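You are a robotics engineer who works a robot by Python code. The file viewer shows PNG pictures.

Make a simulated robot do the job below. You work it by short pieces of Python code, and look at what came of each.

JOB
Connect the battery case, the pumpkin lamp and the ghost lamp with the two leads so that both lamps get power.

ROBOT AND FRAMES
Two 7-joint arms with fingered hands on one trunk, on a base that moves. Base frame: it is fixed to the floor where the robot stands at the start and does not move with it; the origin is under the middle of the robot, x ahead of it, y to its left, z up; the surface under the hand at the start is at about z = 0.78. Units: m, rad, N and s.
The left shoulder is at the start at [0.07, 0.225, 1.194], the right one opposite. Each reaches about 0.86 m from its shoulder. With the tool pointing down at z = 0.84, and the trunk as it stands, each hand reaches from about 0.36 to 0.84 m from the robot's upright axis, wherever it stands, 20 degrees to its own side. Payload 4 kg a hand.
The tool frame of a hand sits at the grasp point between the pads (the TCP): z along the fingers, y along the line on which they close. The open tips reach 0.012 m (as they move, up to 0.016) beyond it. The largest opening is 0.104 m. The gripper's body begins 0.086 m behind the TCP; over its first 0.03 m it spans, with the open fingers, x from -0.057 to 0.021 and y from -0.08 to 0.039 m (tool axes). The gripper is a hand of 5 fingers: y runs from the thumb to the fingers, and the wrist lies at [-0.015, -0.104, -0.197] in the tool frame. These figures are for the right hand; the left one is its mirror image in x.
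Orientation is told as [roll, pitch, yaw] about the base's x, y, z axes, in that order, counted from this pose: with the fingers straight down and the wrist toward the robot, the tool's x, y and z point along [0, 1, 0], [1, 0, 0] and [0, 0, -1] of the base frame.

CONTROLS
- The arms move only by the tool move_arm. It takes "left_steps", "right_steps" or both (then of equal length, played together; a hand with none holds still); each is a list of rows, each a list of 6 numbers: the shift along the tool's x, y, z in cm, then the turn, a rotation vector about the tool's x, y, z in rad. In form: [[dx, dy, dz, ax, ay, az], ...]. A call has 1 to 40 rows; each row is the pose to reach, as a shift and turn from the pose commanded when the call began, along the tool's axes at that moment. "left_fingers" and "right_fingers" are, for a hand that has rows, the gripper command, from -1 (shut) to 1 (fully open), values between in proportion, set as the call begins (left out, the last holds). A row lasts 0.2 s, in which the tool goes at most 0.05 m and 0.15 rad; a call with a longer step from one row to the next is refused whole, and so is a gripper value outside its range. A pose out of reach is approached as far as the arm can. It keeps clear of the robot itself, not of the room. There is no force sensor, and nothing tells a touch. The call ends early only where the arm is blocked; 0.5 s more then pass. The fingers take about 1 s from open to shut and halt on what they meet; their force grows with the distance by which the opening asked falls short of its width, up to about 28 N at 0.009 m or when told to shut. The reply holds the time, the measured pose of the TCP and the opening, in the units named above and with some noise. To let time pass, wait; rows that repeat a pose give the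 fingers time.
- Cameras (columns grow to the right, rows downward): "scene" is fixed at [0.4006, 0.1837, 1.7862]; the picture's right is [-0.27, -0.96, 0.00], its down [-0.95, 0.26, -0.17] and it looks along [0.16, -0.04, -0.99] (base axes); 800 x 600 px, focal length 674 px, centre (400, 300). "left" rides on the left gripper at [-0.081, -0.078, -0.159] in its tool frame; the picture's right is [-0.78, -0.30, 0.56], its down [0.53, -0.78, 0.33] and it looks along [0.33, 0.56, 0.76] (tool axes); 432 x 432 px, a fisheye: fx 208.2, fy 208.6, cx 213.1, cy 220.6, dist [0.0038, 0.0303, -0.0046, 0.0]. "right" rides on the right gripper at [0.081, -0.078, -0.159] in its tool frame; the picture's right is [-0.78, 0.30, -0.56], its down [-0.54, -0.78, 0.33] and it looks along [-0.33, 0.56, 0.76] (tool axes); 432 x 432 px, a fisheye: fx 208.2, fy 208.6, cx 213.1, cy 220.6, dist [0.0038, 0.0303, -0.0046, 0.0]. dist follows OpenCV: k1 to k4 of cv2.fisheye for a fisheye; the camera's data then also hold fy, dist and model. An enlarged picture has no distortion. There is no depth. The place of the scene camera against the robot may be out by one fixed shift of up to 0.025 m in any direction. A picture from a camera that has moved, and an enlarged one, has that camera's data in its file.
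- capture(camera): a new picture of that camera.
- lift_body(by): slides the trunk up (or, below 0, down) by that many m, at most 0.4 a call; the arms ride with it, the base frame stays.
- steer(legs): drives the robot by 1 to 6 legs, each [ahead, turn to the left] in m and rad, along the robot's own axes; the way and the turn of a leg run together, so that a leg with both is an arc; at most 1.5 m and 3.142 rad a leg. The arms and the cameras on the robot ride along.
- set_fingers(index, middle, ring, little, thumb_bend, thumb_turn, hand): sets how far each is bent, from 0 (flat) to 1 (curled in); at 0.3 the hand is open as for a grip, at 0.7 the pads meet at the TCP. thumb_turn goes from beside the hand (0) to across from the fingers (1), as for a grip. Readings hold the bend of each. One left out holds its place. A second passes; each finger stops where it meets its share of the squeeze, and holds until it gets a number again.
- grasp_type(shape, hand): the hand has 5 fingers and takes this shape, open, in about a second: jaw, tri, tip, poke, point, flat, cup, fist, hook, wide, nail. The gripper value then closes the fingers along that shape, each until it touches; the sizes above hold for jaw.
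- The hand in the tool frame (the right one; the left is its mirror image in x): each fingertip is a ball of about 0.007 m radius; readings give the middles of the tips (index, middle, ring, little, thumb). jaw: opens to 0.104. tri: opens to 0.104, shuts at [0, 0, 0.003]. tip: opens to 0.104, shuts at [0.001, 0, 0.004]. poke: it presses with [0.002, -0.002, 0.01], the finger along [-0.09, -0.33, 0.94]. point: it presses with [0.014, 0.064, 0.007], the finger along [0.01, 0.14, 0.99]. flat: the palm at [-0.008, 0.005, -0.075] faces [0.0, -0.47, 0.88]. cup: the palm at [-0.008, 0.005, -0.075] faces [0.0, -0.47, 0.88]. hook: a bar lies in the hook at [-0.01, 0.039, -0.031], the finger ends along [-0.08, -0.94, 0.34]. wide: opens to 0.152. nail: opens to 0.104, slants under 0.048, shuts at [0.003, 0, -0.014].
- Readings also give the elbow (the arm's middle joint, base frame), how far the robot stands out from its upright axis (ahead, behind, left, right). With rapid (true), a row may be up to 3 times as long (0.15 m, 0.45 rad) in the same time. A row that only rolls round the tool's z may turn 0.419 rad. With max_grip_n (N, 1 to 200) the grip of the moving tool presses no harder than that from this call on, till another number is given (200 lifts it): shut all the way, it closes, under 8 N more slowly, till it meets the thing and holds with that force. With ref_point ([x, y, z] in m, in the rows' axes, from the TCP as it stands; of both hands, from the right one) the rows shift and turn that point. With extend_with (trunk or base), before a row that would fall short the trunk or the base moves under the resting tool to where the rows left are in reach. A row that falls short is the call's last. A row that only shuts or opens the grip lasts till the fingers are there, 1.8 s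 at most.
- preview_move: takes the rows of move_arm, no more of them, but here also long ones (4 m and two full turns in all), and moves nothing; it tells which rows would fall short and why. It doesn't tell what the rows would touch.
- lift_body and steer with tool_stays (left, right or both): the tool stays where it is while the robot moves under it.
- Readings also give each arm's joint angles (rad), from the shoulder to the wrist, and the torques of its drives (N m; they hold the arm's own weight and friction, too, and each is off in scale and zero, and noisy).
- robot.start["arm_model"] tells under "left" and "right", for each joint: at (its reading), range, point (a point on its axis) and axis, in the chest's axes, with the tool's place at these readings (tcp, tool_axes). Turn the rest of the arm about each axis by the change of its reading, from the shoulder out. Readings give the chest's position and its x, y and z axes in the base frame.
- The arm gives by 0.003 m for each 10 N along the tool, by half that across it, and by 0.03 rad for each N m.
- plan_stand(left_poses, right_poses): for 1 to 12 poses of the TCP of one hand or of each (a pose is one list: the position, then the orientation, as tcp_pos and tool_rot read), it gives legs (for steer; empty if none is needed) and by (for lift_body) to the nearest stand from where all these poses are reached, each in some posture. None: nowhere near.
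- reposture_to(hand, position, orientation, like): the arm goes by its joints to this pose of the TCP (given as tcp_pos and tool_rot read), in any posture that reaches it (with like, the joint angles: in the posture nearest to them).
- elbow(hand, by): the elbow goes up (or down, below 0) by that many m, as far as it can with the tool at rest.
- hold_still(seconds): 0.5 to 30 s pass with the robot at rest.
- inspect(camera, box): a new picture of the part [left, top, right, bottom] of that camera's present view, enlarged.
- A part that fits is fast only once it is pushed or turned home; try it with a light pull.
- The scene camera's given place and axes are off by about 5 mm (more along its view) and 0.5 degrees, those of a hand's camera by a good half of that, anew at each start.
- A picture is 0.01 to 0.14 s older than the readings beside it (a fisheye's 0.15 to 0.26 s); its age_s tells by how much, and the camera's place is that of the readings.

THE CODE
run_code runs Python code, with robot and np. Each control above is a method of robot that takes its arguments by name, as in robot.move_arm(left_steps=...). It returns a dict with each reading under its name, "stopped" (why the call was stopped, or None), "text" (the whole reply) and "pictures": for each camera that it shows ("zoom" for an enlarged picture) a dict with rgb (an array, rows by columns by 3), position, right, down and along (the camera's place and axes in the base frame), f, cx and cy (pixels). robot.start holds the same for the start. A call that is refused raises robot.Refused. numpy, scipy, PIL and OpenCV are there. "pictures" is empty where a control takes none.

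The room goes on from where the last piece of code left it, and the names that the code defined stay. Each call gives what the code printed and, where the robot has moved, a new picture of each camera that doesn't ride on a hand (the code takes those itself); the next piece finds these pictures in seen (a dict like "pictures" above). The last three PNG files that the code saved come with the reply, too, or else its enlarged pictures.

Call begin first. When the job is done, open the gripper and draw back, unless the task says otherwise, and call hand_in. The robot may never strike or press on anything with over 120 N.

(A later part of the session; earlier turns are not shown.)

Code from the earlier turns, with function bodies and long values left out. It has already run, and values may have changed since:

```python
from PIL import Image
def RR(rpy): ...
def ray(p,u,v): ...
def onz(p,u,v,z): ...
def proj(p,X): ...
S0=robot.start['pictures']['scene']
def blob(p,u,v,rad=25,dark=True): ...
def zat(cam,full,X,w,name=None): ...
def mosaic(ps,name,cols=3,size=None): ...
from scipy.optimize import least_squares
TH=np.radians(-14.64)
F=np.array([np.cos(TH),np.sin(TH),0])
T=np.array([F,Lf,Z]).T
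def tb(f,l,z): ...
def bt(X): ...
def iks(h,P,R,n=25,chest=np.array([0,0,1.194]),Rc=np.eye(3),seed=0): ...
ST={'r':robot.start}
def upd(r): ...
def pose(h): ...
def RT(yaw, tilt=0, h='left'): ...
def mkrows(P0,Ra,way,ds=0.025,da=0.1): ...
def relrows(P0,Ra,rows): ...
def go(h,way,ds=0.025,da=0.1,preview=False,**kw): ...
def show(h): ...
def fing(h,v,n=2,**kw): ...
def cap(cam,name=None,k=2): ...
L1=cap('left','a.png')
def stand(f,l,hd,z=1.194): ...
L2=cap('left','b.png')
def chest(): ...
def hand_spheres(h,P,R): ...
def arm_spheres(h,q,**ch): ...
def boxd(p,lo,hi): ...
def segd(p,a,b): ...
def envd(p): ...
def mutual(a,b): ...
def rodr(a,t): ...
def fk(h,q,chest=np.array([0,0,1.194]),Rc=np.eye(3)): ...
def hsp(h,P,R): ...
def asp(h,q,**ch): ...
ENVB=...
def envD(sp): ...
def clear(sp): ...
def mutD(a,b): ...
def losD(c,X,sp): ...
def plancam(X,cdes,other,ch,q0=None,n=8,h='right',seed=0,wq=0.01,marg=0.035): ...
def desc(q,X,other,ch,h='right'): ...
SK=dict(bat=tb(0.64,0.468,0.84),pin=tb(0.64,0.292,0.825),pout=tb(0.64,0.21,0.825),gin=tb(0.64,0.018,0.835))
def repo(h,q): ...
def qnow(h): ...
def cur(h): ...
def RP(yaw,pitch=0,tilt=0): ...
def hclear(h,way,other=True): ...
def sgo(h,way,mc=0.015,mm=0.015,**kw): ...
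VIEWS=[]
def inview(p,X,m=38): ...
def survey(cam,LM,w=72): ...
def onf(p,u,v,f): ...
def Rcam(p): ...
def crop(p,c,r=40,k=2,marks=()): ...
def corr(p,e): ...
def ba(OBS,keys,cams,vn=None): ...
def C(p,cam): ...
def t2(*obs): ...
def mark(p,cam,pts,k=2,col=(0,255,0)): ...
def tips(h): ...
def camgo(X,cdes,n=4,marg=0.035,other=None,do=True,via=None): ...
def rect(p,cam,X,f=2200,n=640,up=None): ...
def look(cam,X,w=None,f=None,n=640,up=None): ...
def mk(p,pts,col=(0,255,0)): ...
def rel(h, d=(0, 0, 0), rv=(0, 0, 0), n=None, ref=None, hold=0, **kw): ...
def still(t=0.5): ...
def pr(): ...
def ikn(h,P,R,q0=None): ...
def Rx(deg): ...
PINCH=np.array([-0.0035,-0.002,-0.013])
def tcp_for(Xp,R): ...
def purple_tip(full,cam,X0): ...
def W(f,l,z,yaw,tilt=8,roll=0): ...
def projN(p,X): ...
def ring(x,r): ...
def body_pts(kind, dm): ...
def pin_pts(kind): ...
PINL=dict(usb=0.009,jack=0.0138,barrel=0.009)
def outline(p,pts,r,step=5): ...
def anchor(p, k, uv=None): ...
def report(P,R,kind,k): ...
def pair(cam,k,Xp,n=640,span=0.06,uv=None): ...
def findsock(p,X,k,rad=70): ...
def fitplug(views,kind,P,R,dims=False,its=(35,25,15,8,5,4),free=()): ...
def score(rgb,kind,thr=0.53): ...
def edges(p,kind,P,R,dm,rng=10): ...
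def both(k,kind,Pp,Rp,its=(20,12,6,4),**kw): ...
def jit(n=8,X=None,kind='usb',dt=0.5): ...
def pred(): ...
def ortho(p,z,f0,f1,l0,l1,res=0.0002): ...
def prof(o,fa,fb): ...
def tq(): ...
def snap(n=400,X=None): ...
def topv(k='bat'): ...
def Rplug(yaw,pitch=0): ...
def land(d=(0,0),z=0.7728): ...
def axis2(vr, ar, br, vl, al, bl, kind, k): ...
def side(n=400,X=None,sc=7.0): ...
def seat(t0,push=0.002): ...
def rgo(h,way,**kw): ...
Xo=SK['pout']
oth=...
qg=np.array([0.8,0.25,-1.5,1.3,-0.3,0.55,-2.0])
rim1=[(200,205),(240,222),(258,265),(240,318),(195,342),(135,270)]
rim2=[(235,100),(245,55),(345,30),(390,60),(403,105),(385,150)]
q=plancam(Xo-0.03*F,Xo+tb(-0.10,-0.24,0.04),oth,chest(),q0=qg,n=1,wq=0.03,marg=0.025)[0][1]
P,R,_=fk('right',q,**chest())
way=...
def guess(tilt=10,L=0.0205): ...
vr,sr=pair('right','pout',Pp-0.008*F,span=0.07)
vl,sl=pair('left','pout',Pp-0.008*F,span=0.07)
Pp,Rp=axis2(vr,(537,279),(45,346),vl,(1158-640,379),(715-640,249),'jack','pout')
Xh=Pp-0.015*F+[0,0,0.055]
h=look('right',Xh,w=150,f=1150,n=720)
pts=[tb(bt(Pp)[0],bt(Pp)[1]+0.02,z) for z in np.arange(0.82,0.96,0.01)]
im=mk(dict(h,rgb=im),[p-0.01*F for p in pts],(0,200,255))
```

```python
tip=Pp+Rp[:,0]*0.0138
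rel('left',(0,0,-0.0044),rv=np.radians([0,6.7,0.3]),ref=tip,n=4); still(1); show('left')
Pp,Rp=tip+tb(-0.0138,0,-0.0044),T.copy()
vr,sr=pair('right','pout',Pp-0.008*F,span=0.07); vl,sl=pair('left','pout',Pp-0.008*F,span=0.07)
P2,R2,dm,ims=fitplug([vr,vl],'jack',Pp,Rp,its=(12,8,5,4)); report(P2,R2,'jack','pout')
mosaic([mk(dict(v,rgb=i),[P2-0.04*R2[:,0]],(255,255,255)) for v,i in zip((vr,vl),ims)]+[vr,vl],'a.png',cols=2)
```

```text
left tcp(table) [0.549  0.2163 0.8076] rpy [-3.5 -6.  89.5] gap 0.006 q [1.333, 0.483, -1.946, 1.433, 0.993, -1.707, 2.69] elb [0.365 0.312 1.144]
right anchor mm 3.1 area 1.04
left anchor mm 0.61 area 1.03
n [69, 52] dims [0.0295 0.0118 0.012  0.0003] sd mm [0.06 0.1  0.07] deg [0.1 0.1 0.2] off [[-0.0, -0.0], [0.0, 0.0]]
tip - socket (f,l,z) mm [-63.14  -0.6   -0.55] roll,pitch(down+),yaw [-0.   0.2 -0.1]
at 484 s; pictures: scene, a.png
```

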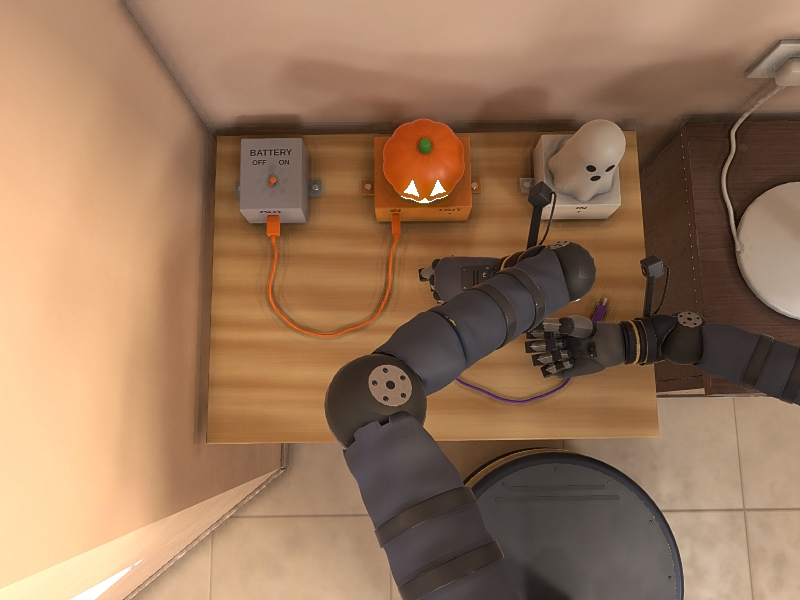

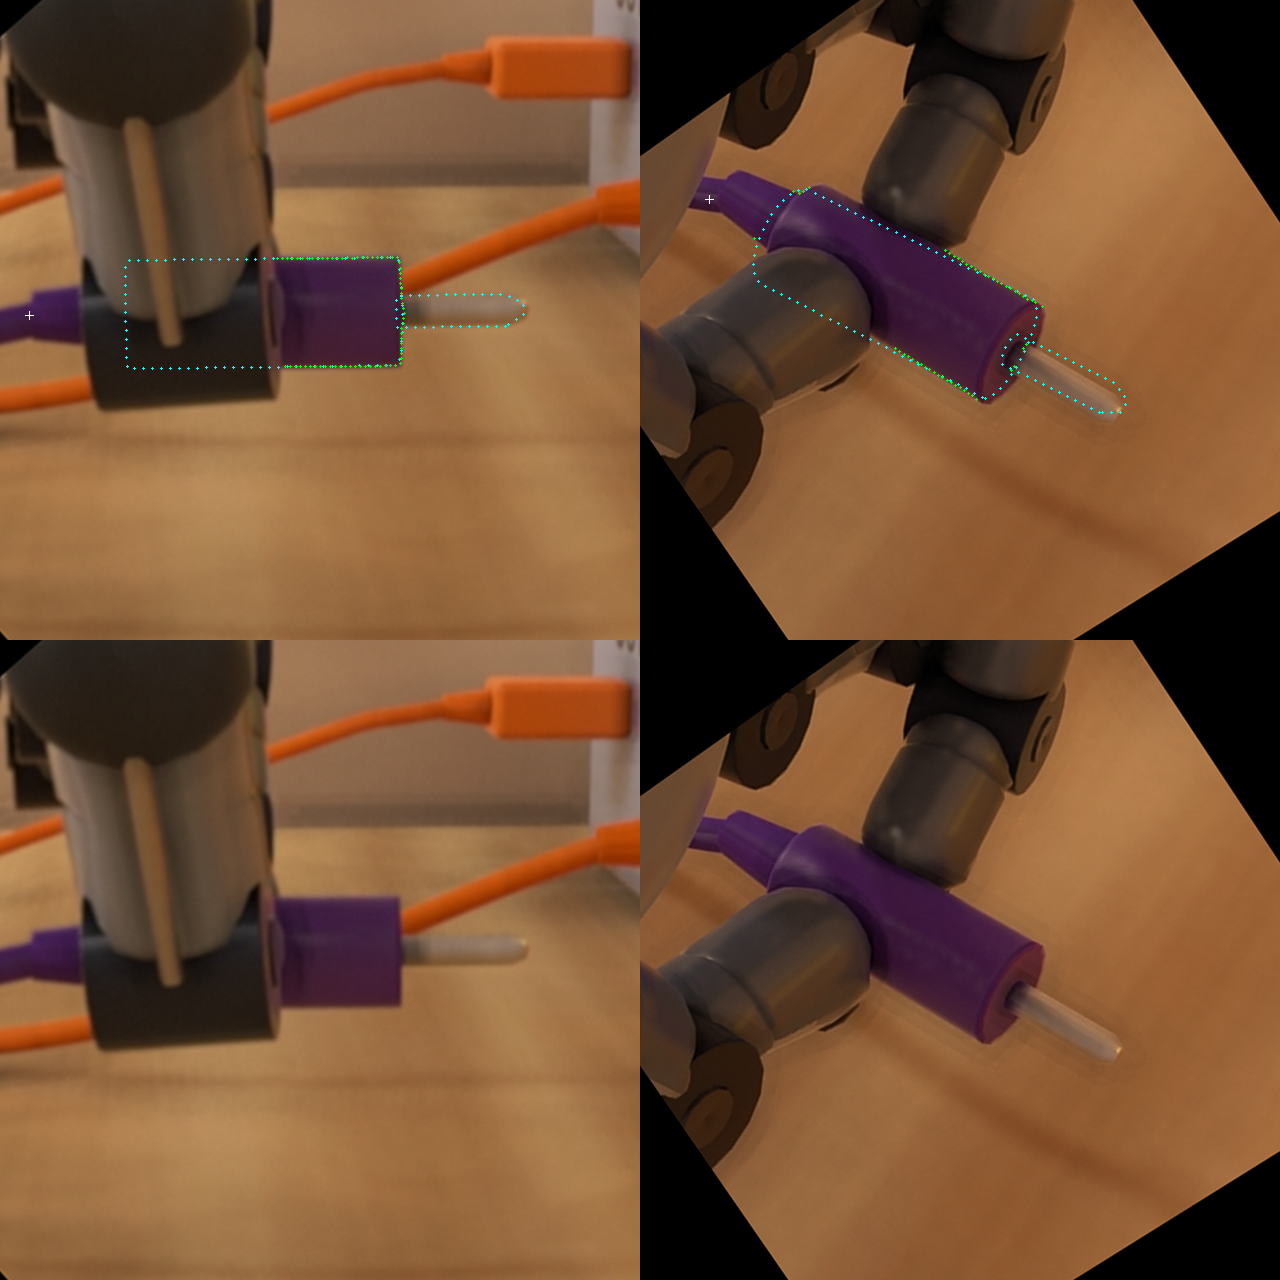

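```python
Pp,Rp=axis2(vr,(528,309),(33,315),vl,(480,412),(87,191),'jack','pout')
def align(Pp,Rp,k,gap,kind='jack'):
    tip=Pp+Rp[:,0]*PINL[kind]; e=bt(tip-SK[k]); a=bt(Rp[:,0]); rv=np.cross(a,[1,0,0])
    rel('left',(0,-e[1],-e[2]),rv=rv,ref=tip,n=2); still(); return tip+tb(-PINL[kind],-e[1],-e[2]),T.copy()
Pp,Rp=align(Pp,Rp,'pout',0)
vr,sr=pair('right','pout',Pp-0.008*F,span=0.07); vl,sl=pair('left','pout',Pp-0.008*F,span=0.07)
tipx=Pp+0.0138*F
mosaic([mk(v,[tipx,tipx-0.053*F]) for v in (vr,vl)],'a.png',cols=2)
print([proj(v,X).round(1) for v in (vr,vl) for X in (tipx,tipx-0.053*F)])
```

```text
along mismatch mm 0.36
tip - socket (f,l,z) mm [-62.85  -1.65  -0.3 ] roll,pitch(down+),yaw [ 0.  -0.5 -3.8]
right anchor mm 3.11 area 1.02
left socket not found
[array([540.3, 303.1]), array([ 55.7, 310.4]), array([489. , 420.5]), array([103.1, 191. ])]
at 486 s; pictures: scene, a.png
```

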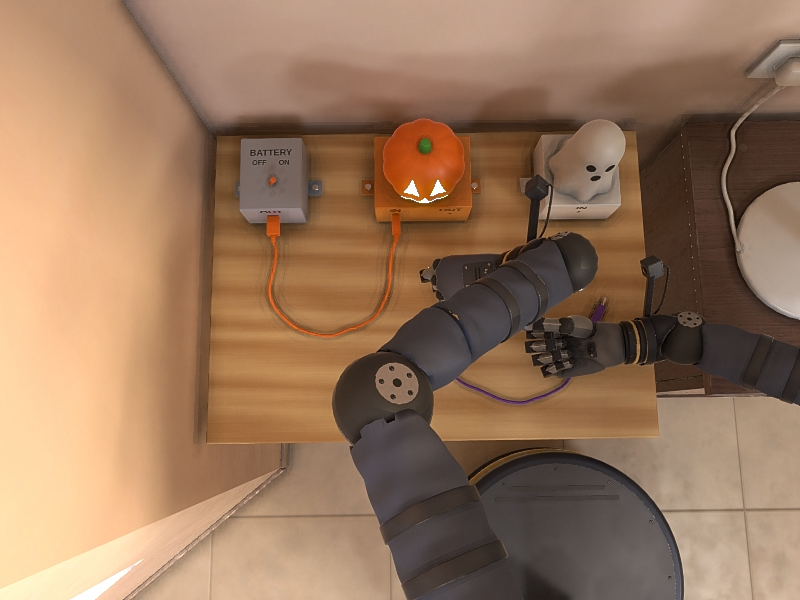

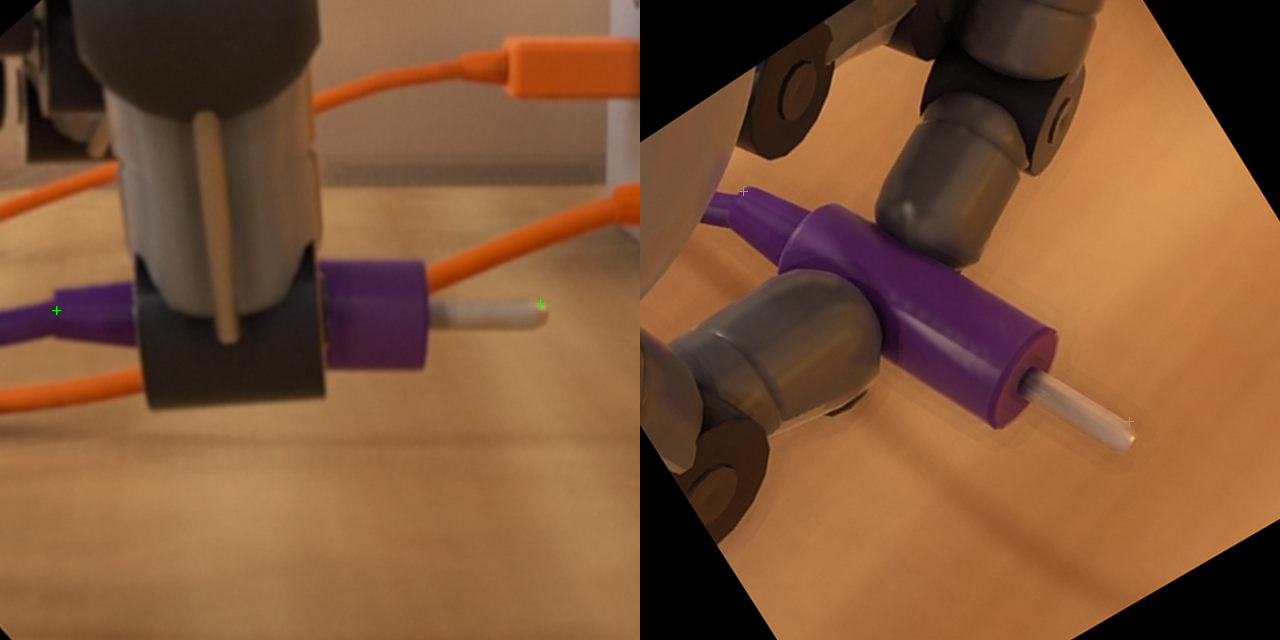

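```python
print(mutD(hsp('left',pose('left')[0]-0.02*F,pose('left')[1]),cur('right')).min(),mutD(cur('left'),cur('right')).min())
rel('left',(-0.02,0,0.0008),n=3); still(1); show('left')
Pp=Pp-0.02*F
vr,sr=pair('right','pout',Pp-0.008*F,span=0.07); vl,sl=pair('left','pout',Pp-0.008*F,span=0.07)
tipx=Pp+0.0138*F
mosaic([mk(v,[tipx,tipx-0.053*F]) for v in (vr,vl)]+[mk(sr,[Xo]),mk(sl,[Xo])],'a.png',cols=2)
print([proj(v,X).round(1) for v in (vr,vl) for X in (tipx,tipx-0.053*F)])
```

```text
0.019108447766476563 0.03514267298868061
left tcp(table) [0.5284 0.2146 0.8083] rpy [-2.5 -6.  92.9] gap 0.006 q [1.318, 0.501, -1.92, 1.473, 1.026, -1.761, 2.751] elb [0.362 0.318 1.141]
right anchor mm 3.11 area 0.99
left anchor mm 0.9 area 1.03
[array([542.2, 307. ]), array([ 58. , 306.8]), array([496.1, 420.6]), array([111.9, 187.9])]
at 489 s; pictures: scene, a.png
```

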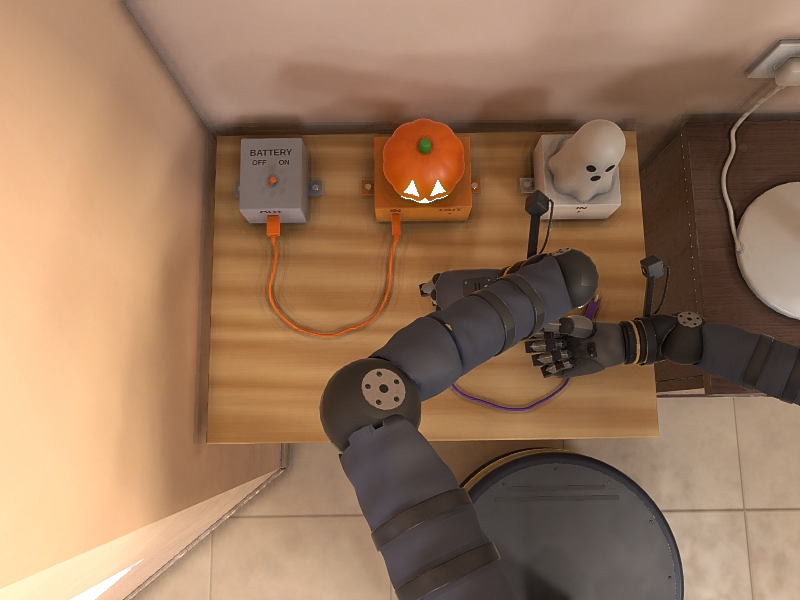

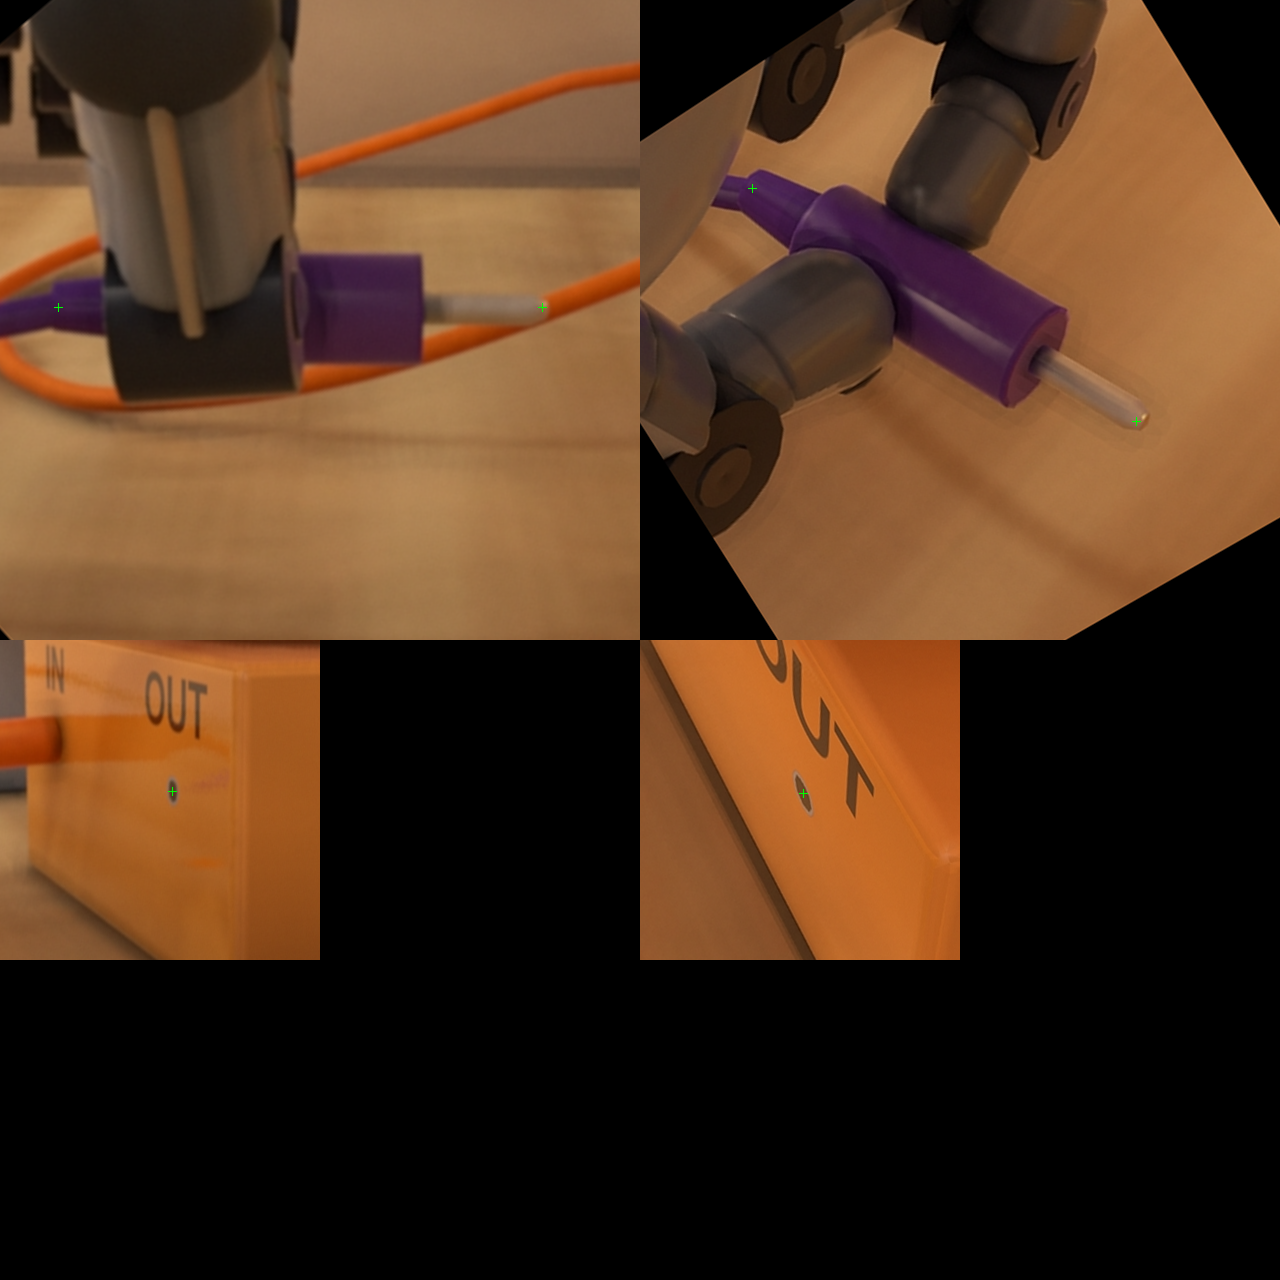

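```python
Pp,Rp=axis2(vr,(548,310),(54,306),vl,(504,421),(111,190),'jack','pout')
e=bt(Pp+Rp[:,0]*0.0138-Xo)
print(clear(hsp('left',pose('left')[0]+tb(-e[0]+0.014,0,0),pose('left')[1])[:4]))
rel('left',(-e[0]-0.005,-e[1],-e[2]),n=10); still(1); show('left'); print(tq())
vr,sr=pair('right','pout',Xo-0.02*F,span=0.07)
z=look('right',Xo-0.004*F,n=640,f=6000); g=look('left',Xo-0.015*F,w=100,f=1000)
mosaic([mk(vr,[Xo,Xo-0.005*F,Xo-0.058*F]),z,g],'a.png',cols=3)
```

```text
along mismatch mm 0.17
tip - socket (f,l,z) mm [-82.23   0.75  -0.49] roll,pitch(down+),yaw [0.  0.7 1.2]
(0.022, 'ghost', 2)
left tcp(table) [0.6063 0.2139 0.809 ] rpy [-2.9 -6.1 93.2] gap 0.006 q [1.316, 0.346, -1.897, 1.086, 1.031, -1.667, 2.527] elb [0.382 0.269 1.134]
[18.5, -1.42, 4.15, -1.32, -0.35, -0.85, 0.07]
right anchor mm 3.15 area 1.14
at 494 s; pictures: scene, a.png
```

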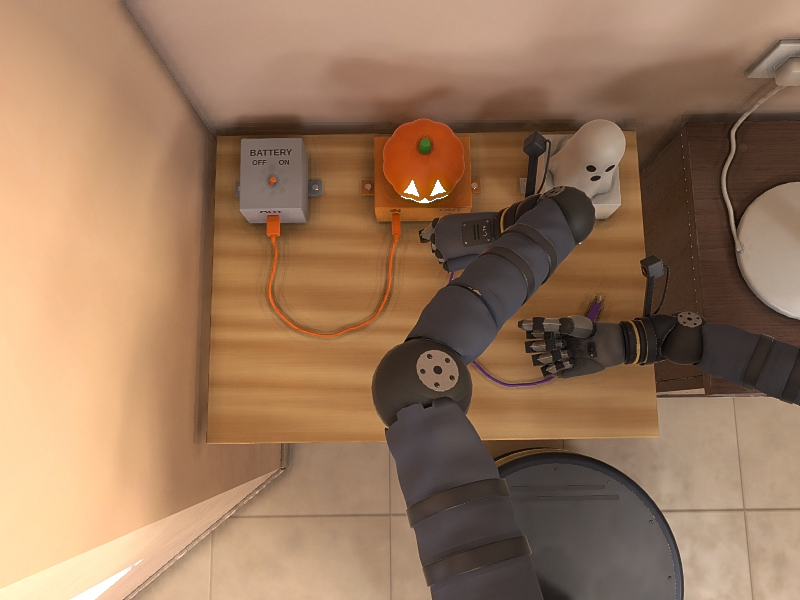

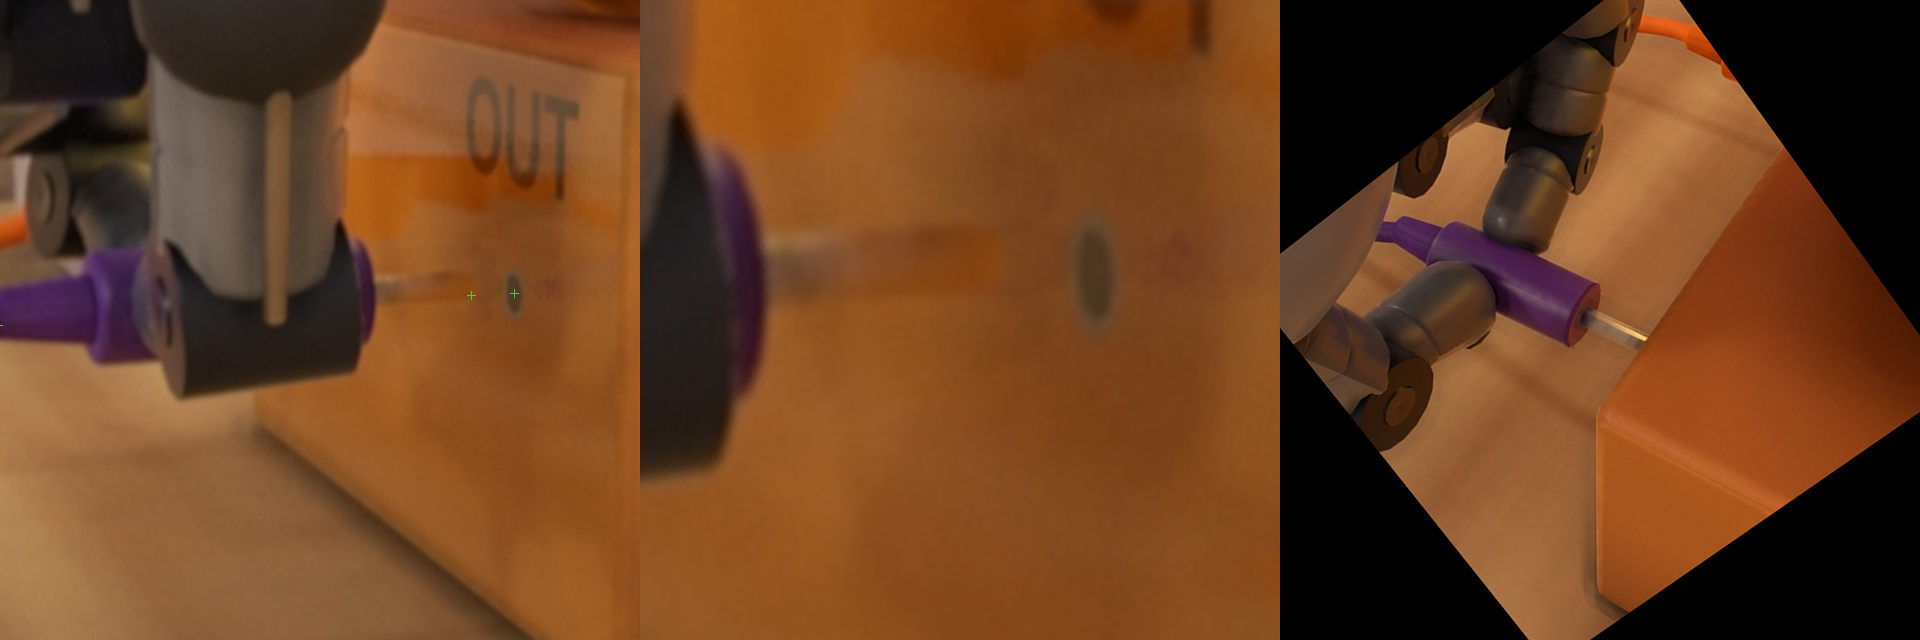

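```python
rel('left',(0,0,-0.0011),n=2); still(1)
def ref_view(i,k):
    p=C(VIEWS[i]['z'][k],'left'); return anchor(p,k)
rv_=ref_view(1,'pout'); print(rv_['shift'],bt(rv_['position']))
g=look('left',Xo-0.005*F+[0,0,0.01],w=110,f=1100,n=800); print(bt(g['position']))
oa,fs,ls=ortho(rv_,0.8494,0.60,0.69,0.14,0.23,res=0.00015); ob,_,_=ortho(g,0.8494,0.60,0.69,0.14,0.23,res=0.00015)
import matplotlib; matplotlib.use('Agg')
```

```text
0.0008012501823424029 [0.42   0.0971 0.9779]
[0.6863 0.1256 0.9603]
Traceback (most recent call last):
  File "code100", line 8, in <module>
    import matplotlib; matplotlib.use('Agg')
    ^^^^^^^^^^^^^^^^^
ModuleNotFoundError: No module named 'matplotlib'
at 495 s; pictures: scene, 986_zoom.png
```

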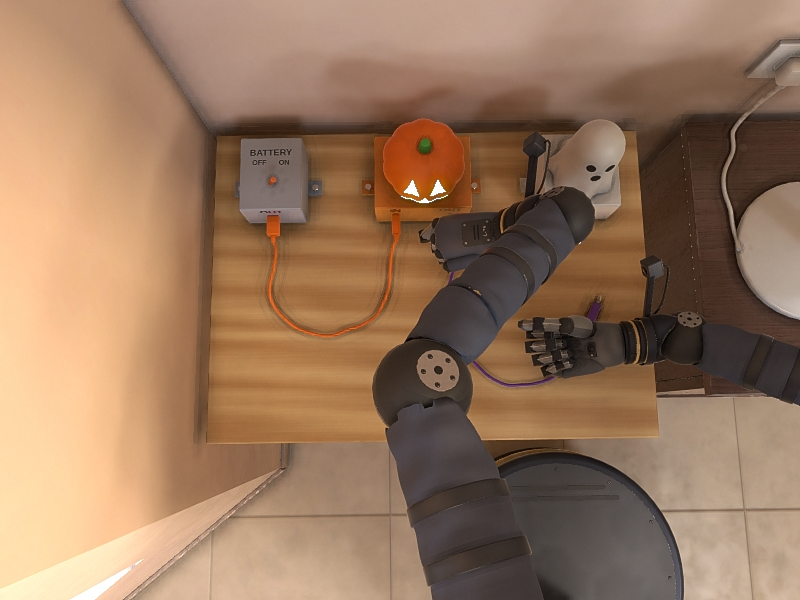

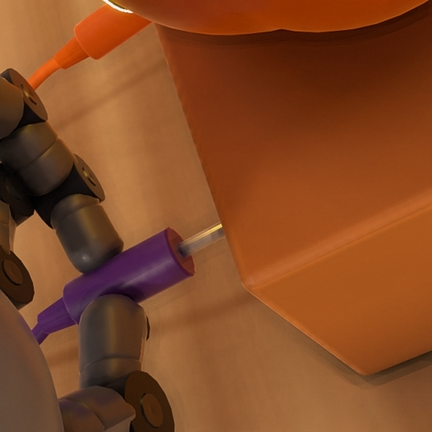

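```python
for o in (oa,ob):
    m=(fs>0.657)&(fs<0.675); gq=o[m].astype(float).mean(0).sum(1); sel=(ls>0.172)&(ls<0.190); print([(round(l*1000,1),int(v)) for l,v in zip(ls[sel][::3],gq[sel][::3])])
vr,sr=pair('right','pout',Xo-0.02*F,span=0.07)
mosaic([oa,ob,mk(vr,[Xo,Xo-0.005*F,Xo-0.019*F,Xo-0.05*F])],'a.png',cols=3)
```

```text
[(np.float64(189.9), 281), (np.float64(189.5), 281), (np.float64(189.0), 282), (np.float64(188.6), 283), (np.float64(188.1), 284), (np.float64(187.7), 286), (np.float64(187.2), 286), (np.float64(186.8), 286), (np.float64(186.3), 289), (np.float64(185.9), 288), (np.float64(185.4), 288), (np.float64(185.0), 288), (np.float64(184.5), 290), (np.float64(184.1), 290), (np.float64(183.6), 292), (np.float64(183.2), 296), (np.float64(182.7), 299), (np.float64(182.3), 305), (np.float64(181.8), 301), (np.float64(181.4), 311), (np.float64(180.9), 313), (np.float64(180.5), 307), (np.float64(180.0), 294), (np.float64(179.6), 301), (np.float64(179.1), 297), (np.float64(178.7), 283), (np.float64(178.2), 282), (np.float64(177.8), 282), (np.float64(177.3), 284), (np.float64(176.9), 282), (np.float64(176.4), 282), (np.float64(176.0), 284), (np.float64(175.5), 277), (np.float64(175.1), 271), (np.float64(174.6), 265), (np.float64(174.2), 259), (np.float64(173.7), 252), (np.float64(173.3), 246), (np.float64(172.8), 239), (np.float64(172.4), 233)]
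[(np.float64(189.9), 260), (np.float64(189.5), 261), (np.float64(189.0), 262), (np.float64(188.6), 262), (np.float64(188.1), 263), (np.float64(187.7), 264), (np.float64(187.2), 264), (np.float64(186.8), 265), (np.float64(186.3), 265), (np.float64(185.9), 265), (np.float64(185.4), 265), (np.float64(185.0), 266), (np.float64(184.5), 267), (np.float64(184.1), 269), (np.float64(183.6), 271), (np.float64(183.2), 281), (np.float64(182.7), 303), (np.float64(182.3), 316), (np.float64(181.8), 325), (np.float64(181.4), 335), (np.float64(180.9), 323), (np.float64(180.5), 300), (np.float64(180.0), 310), (np.float64(179.6), 287), (np.float64(179.1), 282), (np.float64(178.7), 284), (np.float64(178.2), 283), (np.float64(177.8), 283), (np.float64(177.3), 282), (np.float64(176.9), 282), (np.float64(176.4), 281), (np.float64(176.0), 281), (np.float64(175.5), 281), (np.float64(175.1), 281), (np.float64(174.6), 281), (np.float64(174.2), 281), (np.float64(173.7), 282), (np.float64(173.3), 282), (np.float64(172.8), 283), (np.float64(172.4), 283)]
right anchor mm 3.14 area 1.14
at 495 s; pictures: a.png
```

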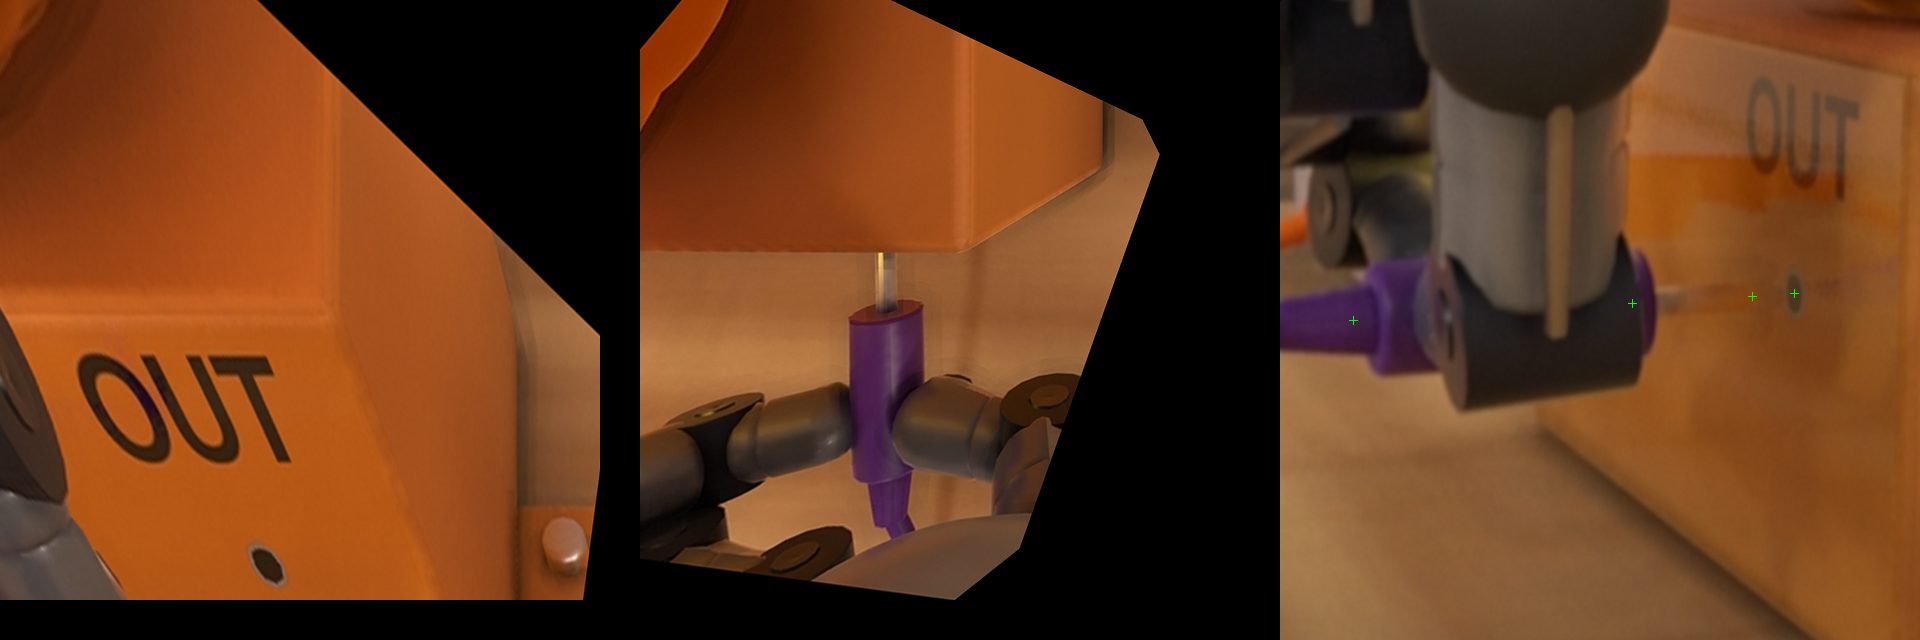

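```python
Xs=Xo-0.02*F
rel('left',(0.002,0.0008,-0.0001),n=2); still(); t0=np.array(tq()); S_=[]
for d in (0.003,0.002,0.002,0.002):
    rel('left',(d,0,0),n=3); still(); print(bt(pose('left')[0]),(np.array(tq())-t0).round(2)); S_.append(side(n=480))
    if tq()[5]-t0[5]>0.9: break
mosaic(S_,'a.png',cols=4)
```

```text
[0.6121 0.2145 0.808 ] [ 0.12  0.38 -0.05  0.09 -0.01  0.06 -0.09]
[0.6152 0.214  0.8085] [ 0.34  0.25 -0.23 -0.26 -0.11 -0.02 -0.01]
[0.6154 0.2152 0.8077] [ 0.8   0.13  0.09 -0.19 -0.31  0.38  0.03]
[0.617  0.2179 0.8077] [ 1.25 -1.62  0.64  0.37  0.01  0.39 -0.12]
at 503 s; pictures: scene, a.png
```

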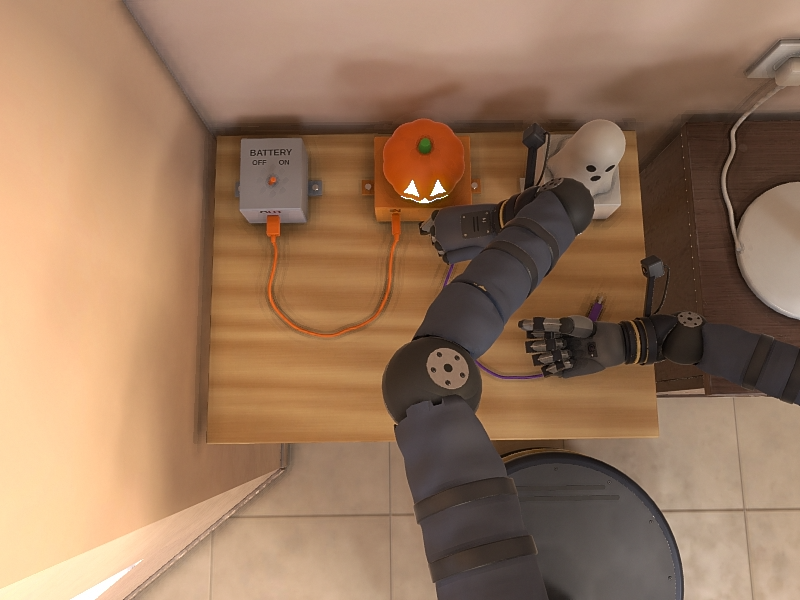

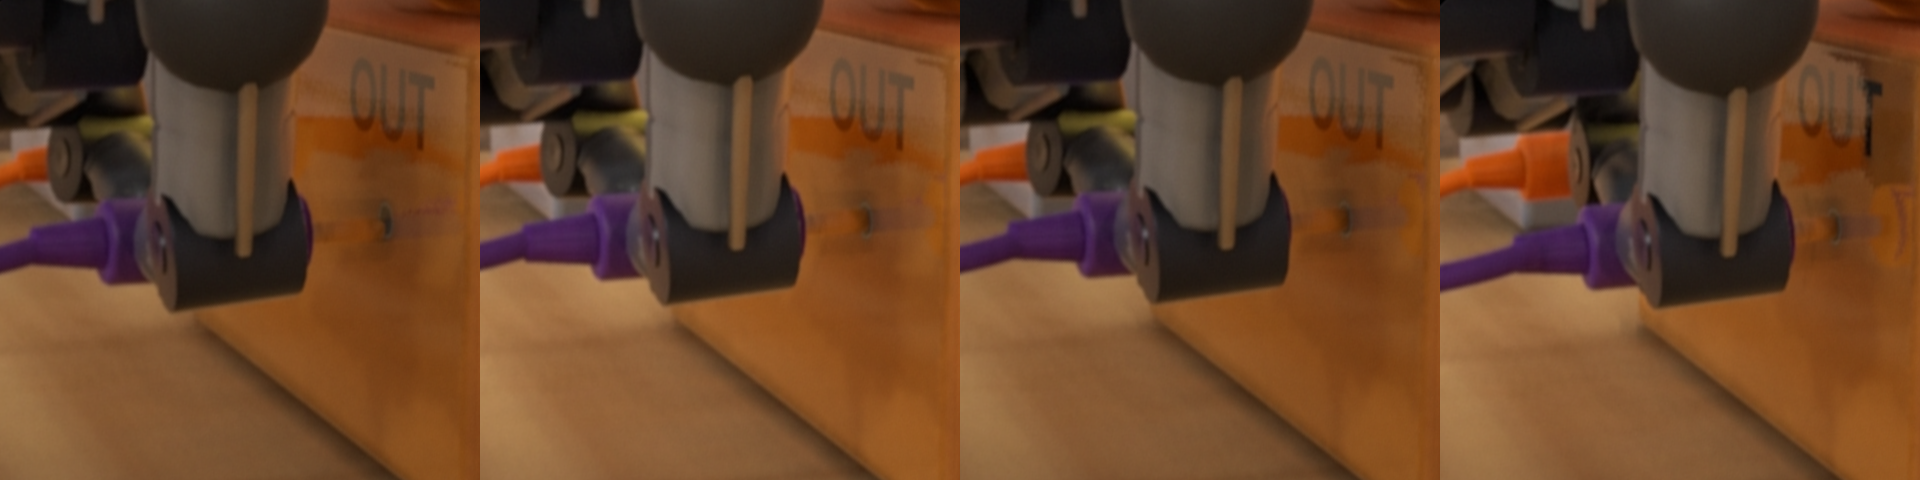

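```python
still(1); show('left'); show('right'); print(ST['r']['chest position'],ST['r']['robot x, y, heading'],(np.array(tq())-t0).round(2)); pr()
def topo(k,n=600):
    s=bt(SK[k]); g=look('left',SK[k]-0.015*F,w=110,f=1100,n=800); return ortho(g,0.8194,s[0]-0.07,s[0]+0.02,s[1]-0.045,s[1]+0.045,res=0.09/n)[0][:n,:n]
mosaic([topo('pout'),side(n=600)],'a.png',cols=2)
```

```text
left tcp(table) [0.6175 0.2151 0.8077] rpy [-2.9 -6.  93.2] gap 0.0056 q [1.307, 0.318, -1.89, 1.014, 1.026, -1.648, 2.487] elb [0.382 0.26  1.134]
right tcp(table) [0.4533 0.1223 0.894 ] rpy [173.8  54.6  88.8] gap 0.096 q [0.836, 0.258, -1.609, 1.21, -0.045, 0.646, -2.342] elb [ 0.318 -0.34   1.006]
[-0.007, -0.0498, 1.2231] [-0.0048, -0.048, -0.254] [-0.16  1.09 -0.31 -0.34  0.03 -0.28 -0.04]
503.8 0.0056 [-0.0046, 0.0079, -0.0128] [-0.0031, -0.0131, -0.0155] [0.75, 1.0, 1.0, 1.0, 0.5, 1.0]
at 504 s; pictures: scene, a.png
```

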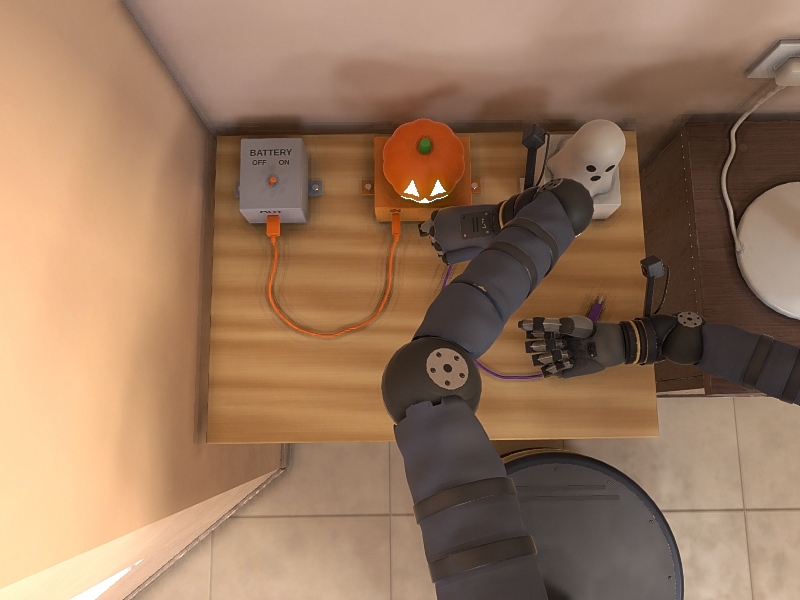

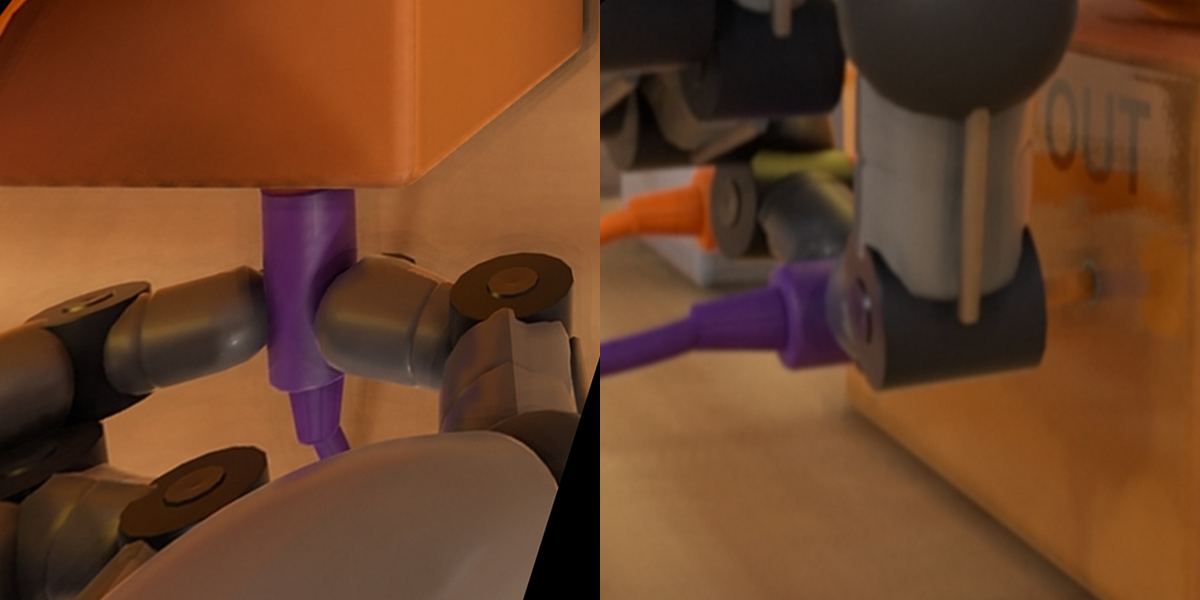

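```python
S_=[]; U_=[]; pk=0
for i in range(5):
    rel('left',(0.002,0.0003 if i<2 else 0,0),n=3); still(); dq=np.array(tq())-t0; print(ST['r']['clock'],bt(pose('left')[0]),dq.round(2),ST['r']['left_finger_gap']); S_.append(side(n=380)); U_.append(topo('pout',380))
    if dq[5]>2.6 or (pk>1.0 and dq[5]<pk-0.15): break
    pk=max(pk,dq[5])
mosaic(S_+U_,'a.png',cols=len(S_))
```

```text
505.4 [0.6187 0.2145 0.8088] [ 0.99  0.67 -0.13 -0.67 -0.29  0.46  0.02] 0.0053
507.6 [0.6225 0.216  0.8079] [ 0.54  1.08 -0.33 -0.5  -0.21  0.19  0.03] 0.0051
509.1 [0.623  0.2157 0.808 ] [ 2.27  1.08 -0.03 -1.23 -0.67  0.86  0.1 ] 0.0052
510.3 [0.6232 0.2155 0.8089] [ 2.62  1.02  0.21 -1.49 -0.88  1.19  0.18] 0.0052
511.7 [0.624  0.2156 0.809 ] [ 3.31  0.47 -0.02 -1.57 -0.92  1.26  0.16] 0.0053
at 512 s; pictures: scene, a.png
```

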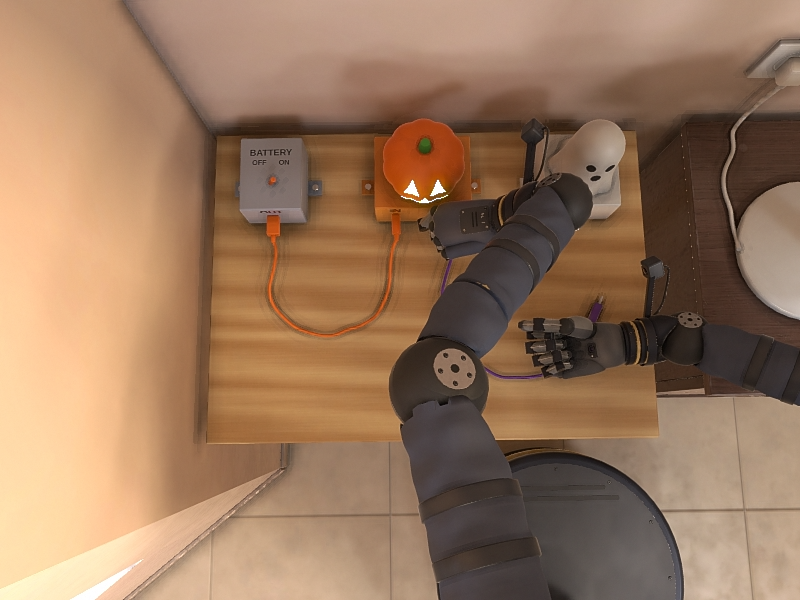

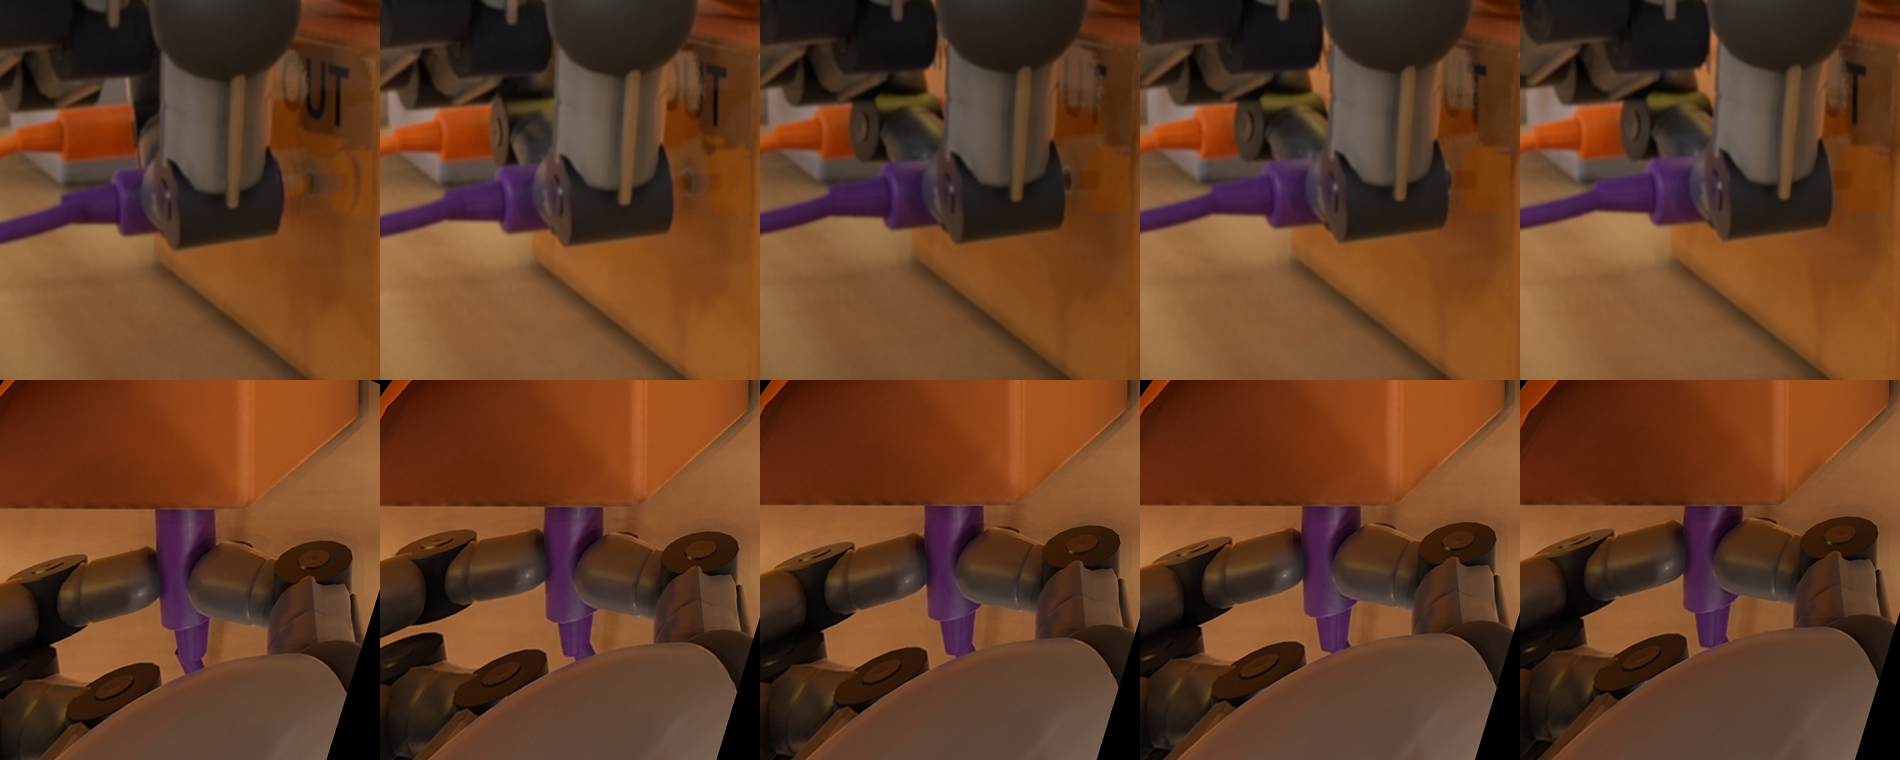

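```python
S_=[]; U_=[]
for i in range(5):
    rel('left',(0.002,0,0),n=3); still(); dq=np.array(tq())-t0; print(ST['r']['clock'],bt(pose('left')[0]),dq.round(2),ST['r']['left_finger_gap']); S_.append(side(n=380)); U_.append(topo('pout',380))
    if dq[5]>2.8 or (pk>1.0 and dq[5]<pk-0.15): break
    pk=max(pk,dq[5])
mosaic(S_+U_,'a.png',cols=len(S_))
```

```text
513.1 [0.626  0.2152 0.8091] [ 3.63  0.45  0.33 -1.71 -1.1   1.82  0.25] 0.0053
514.4 [0.6289 0.2156 0.8088] [ 3.24 -0.01  0.15 -1.95 -0.94  1.42  0.15] 0.0055
at 514 s; pictures: scene, a.png
```

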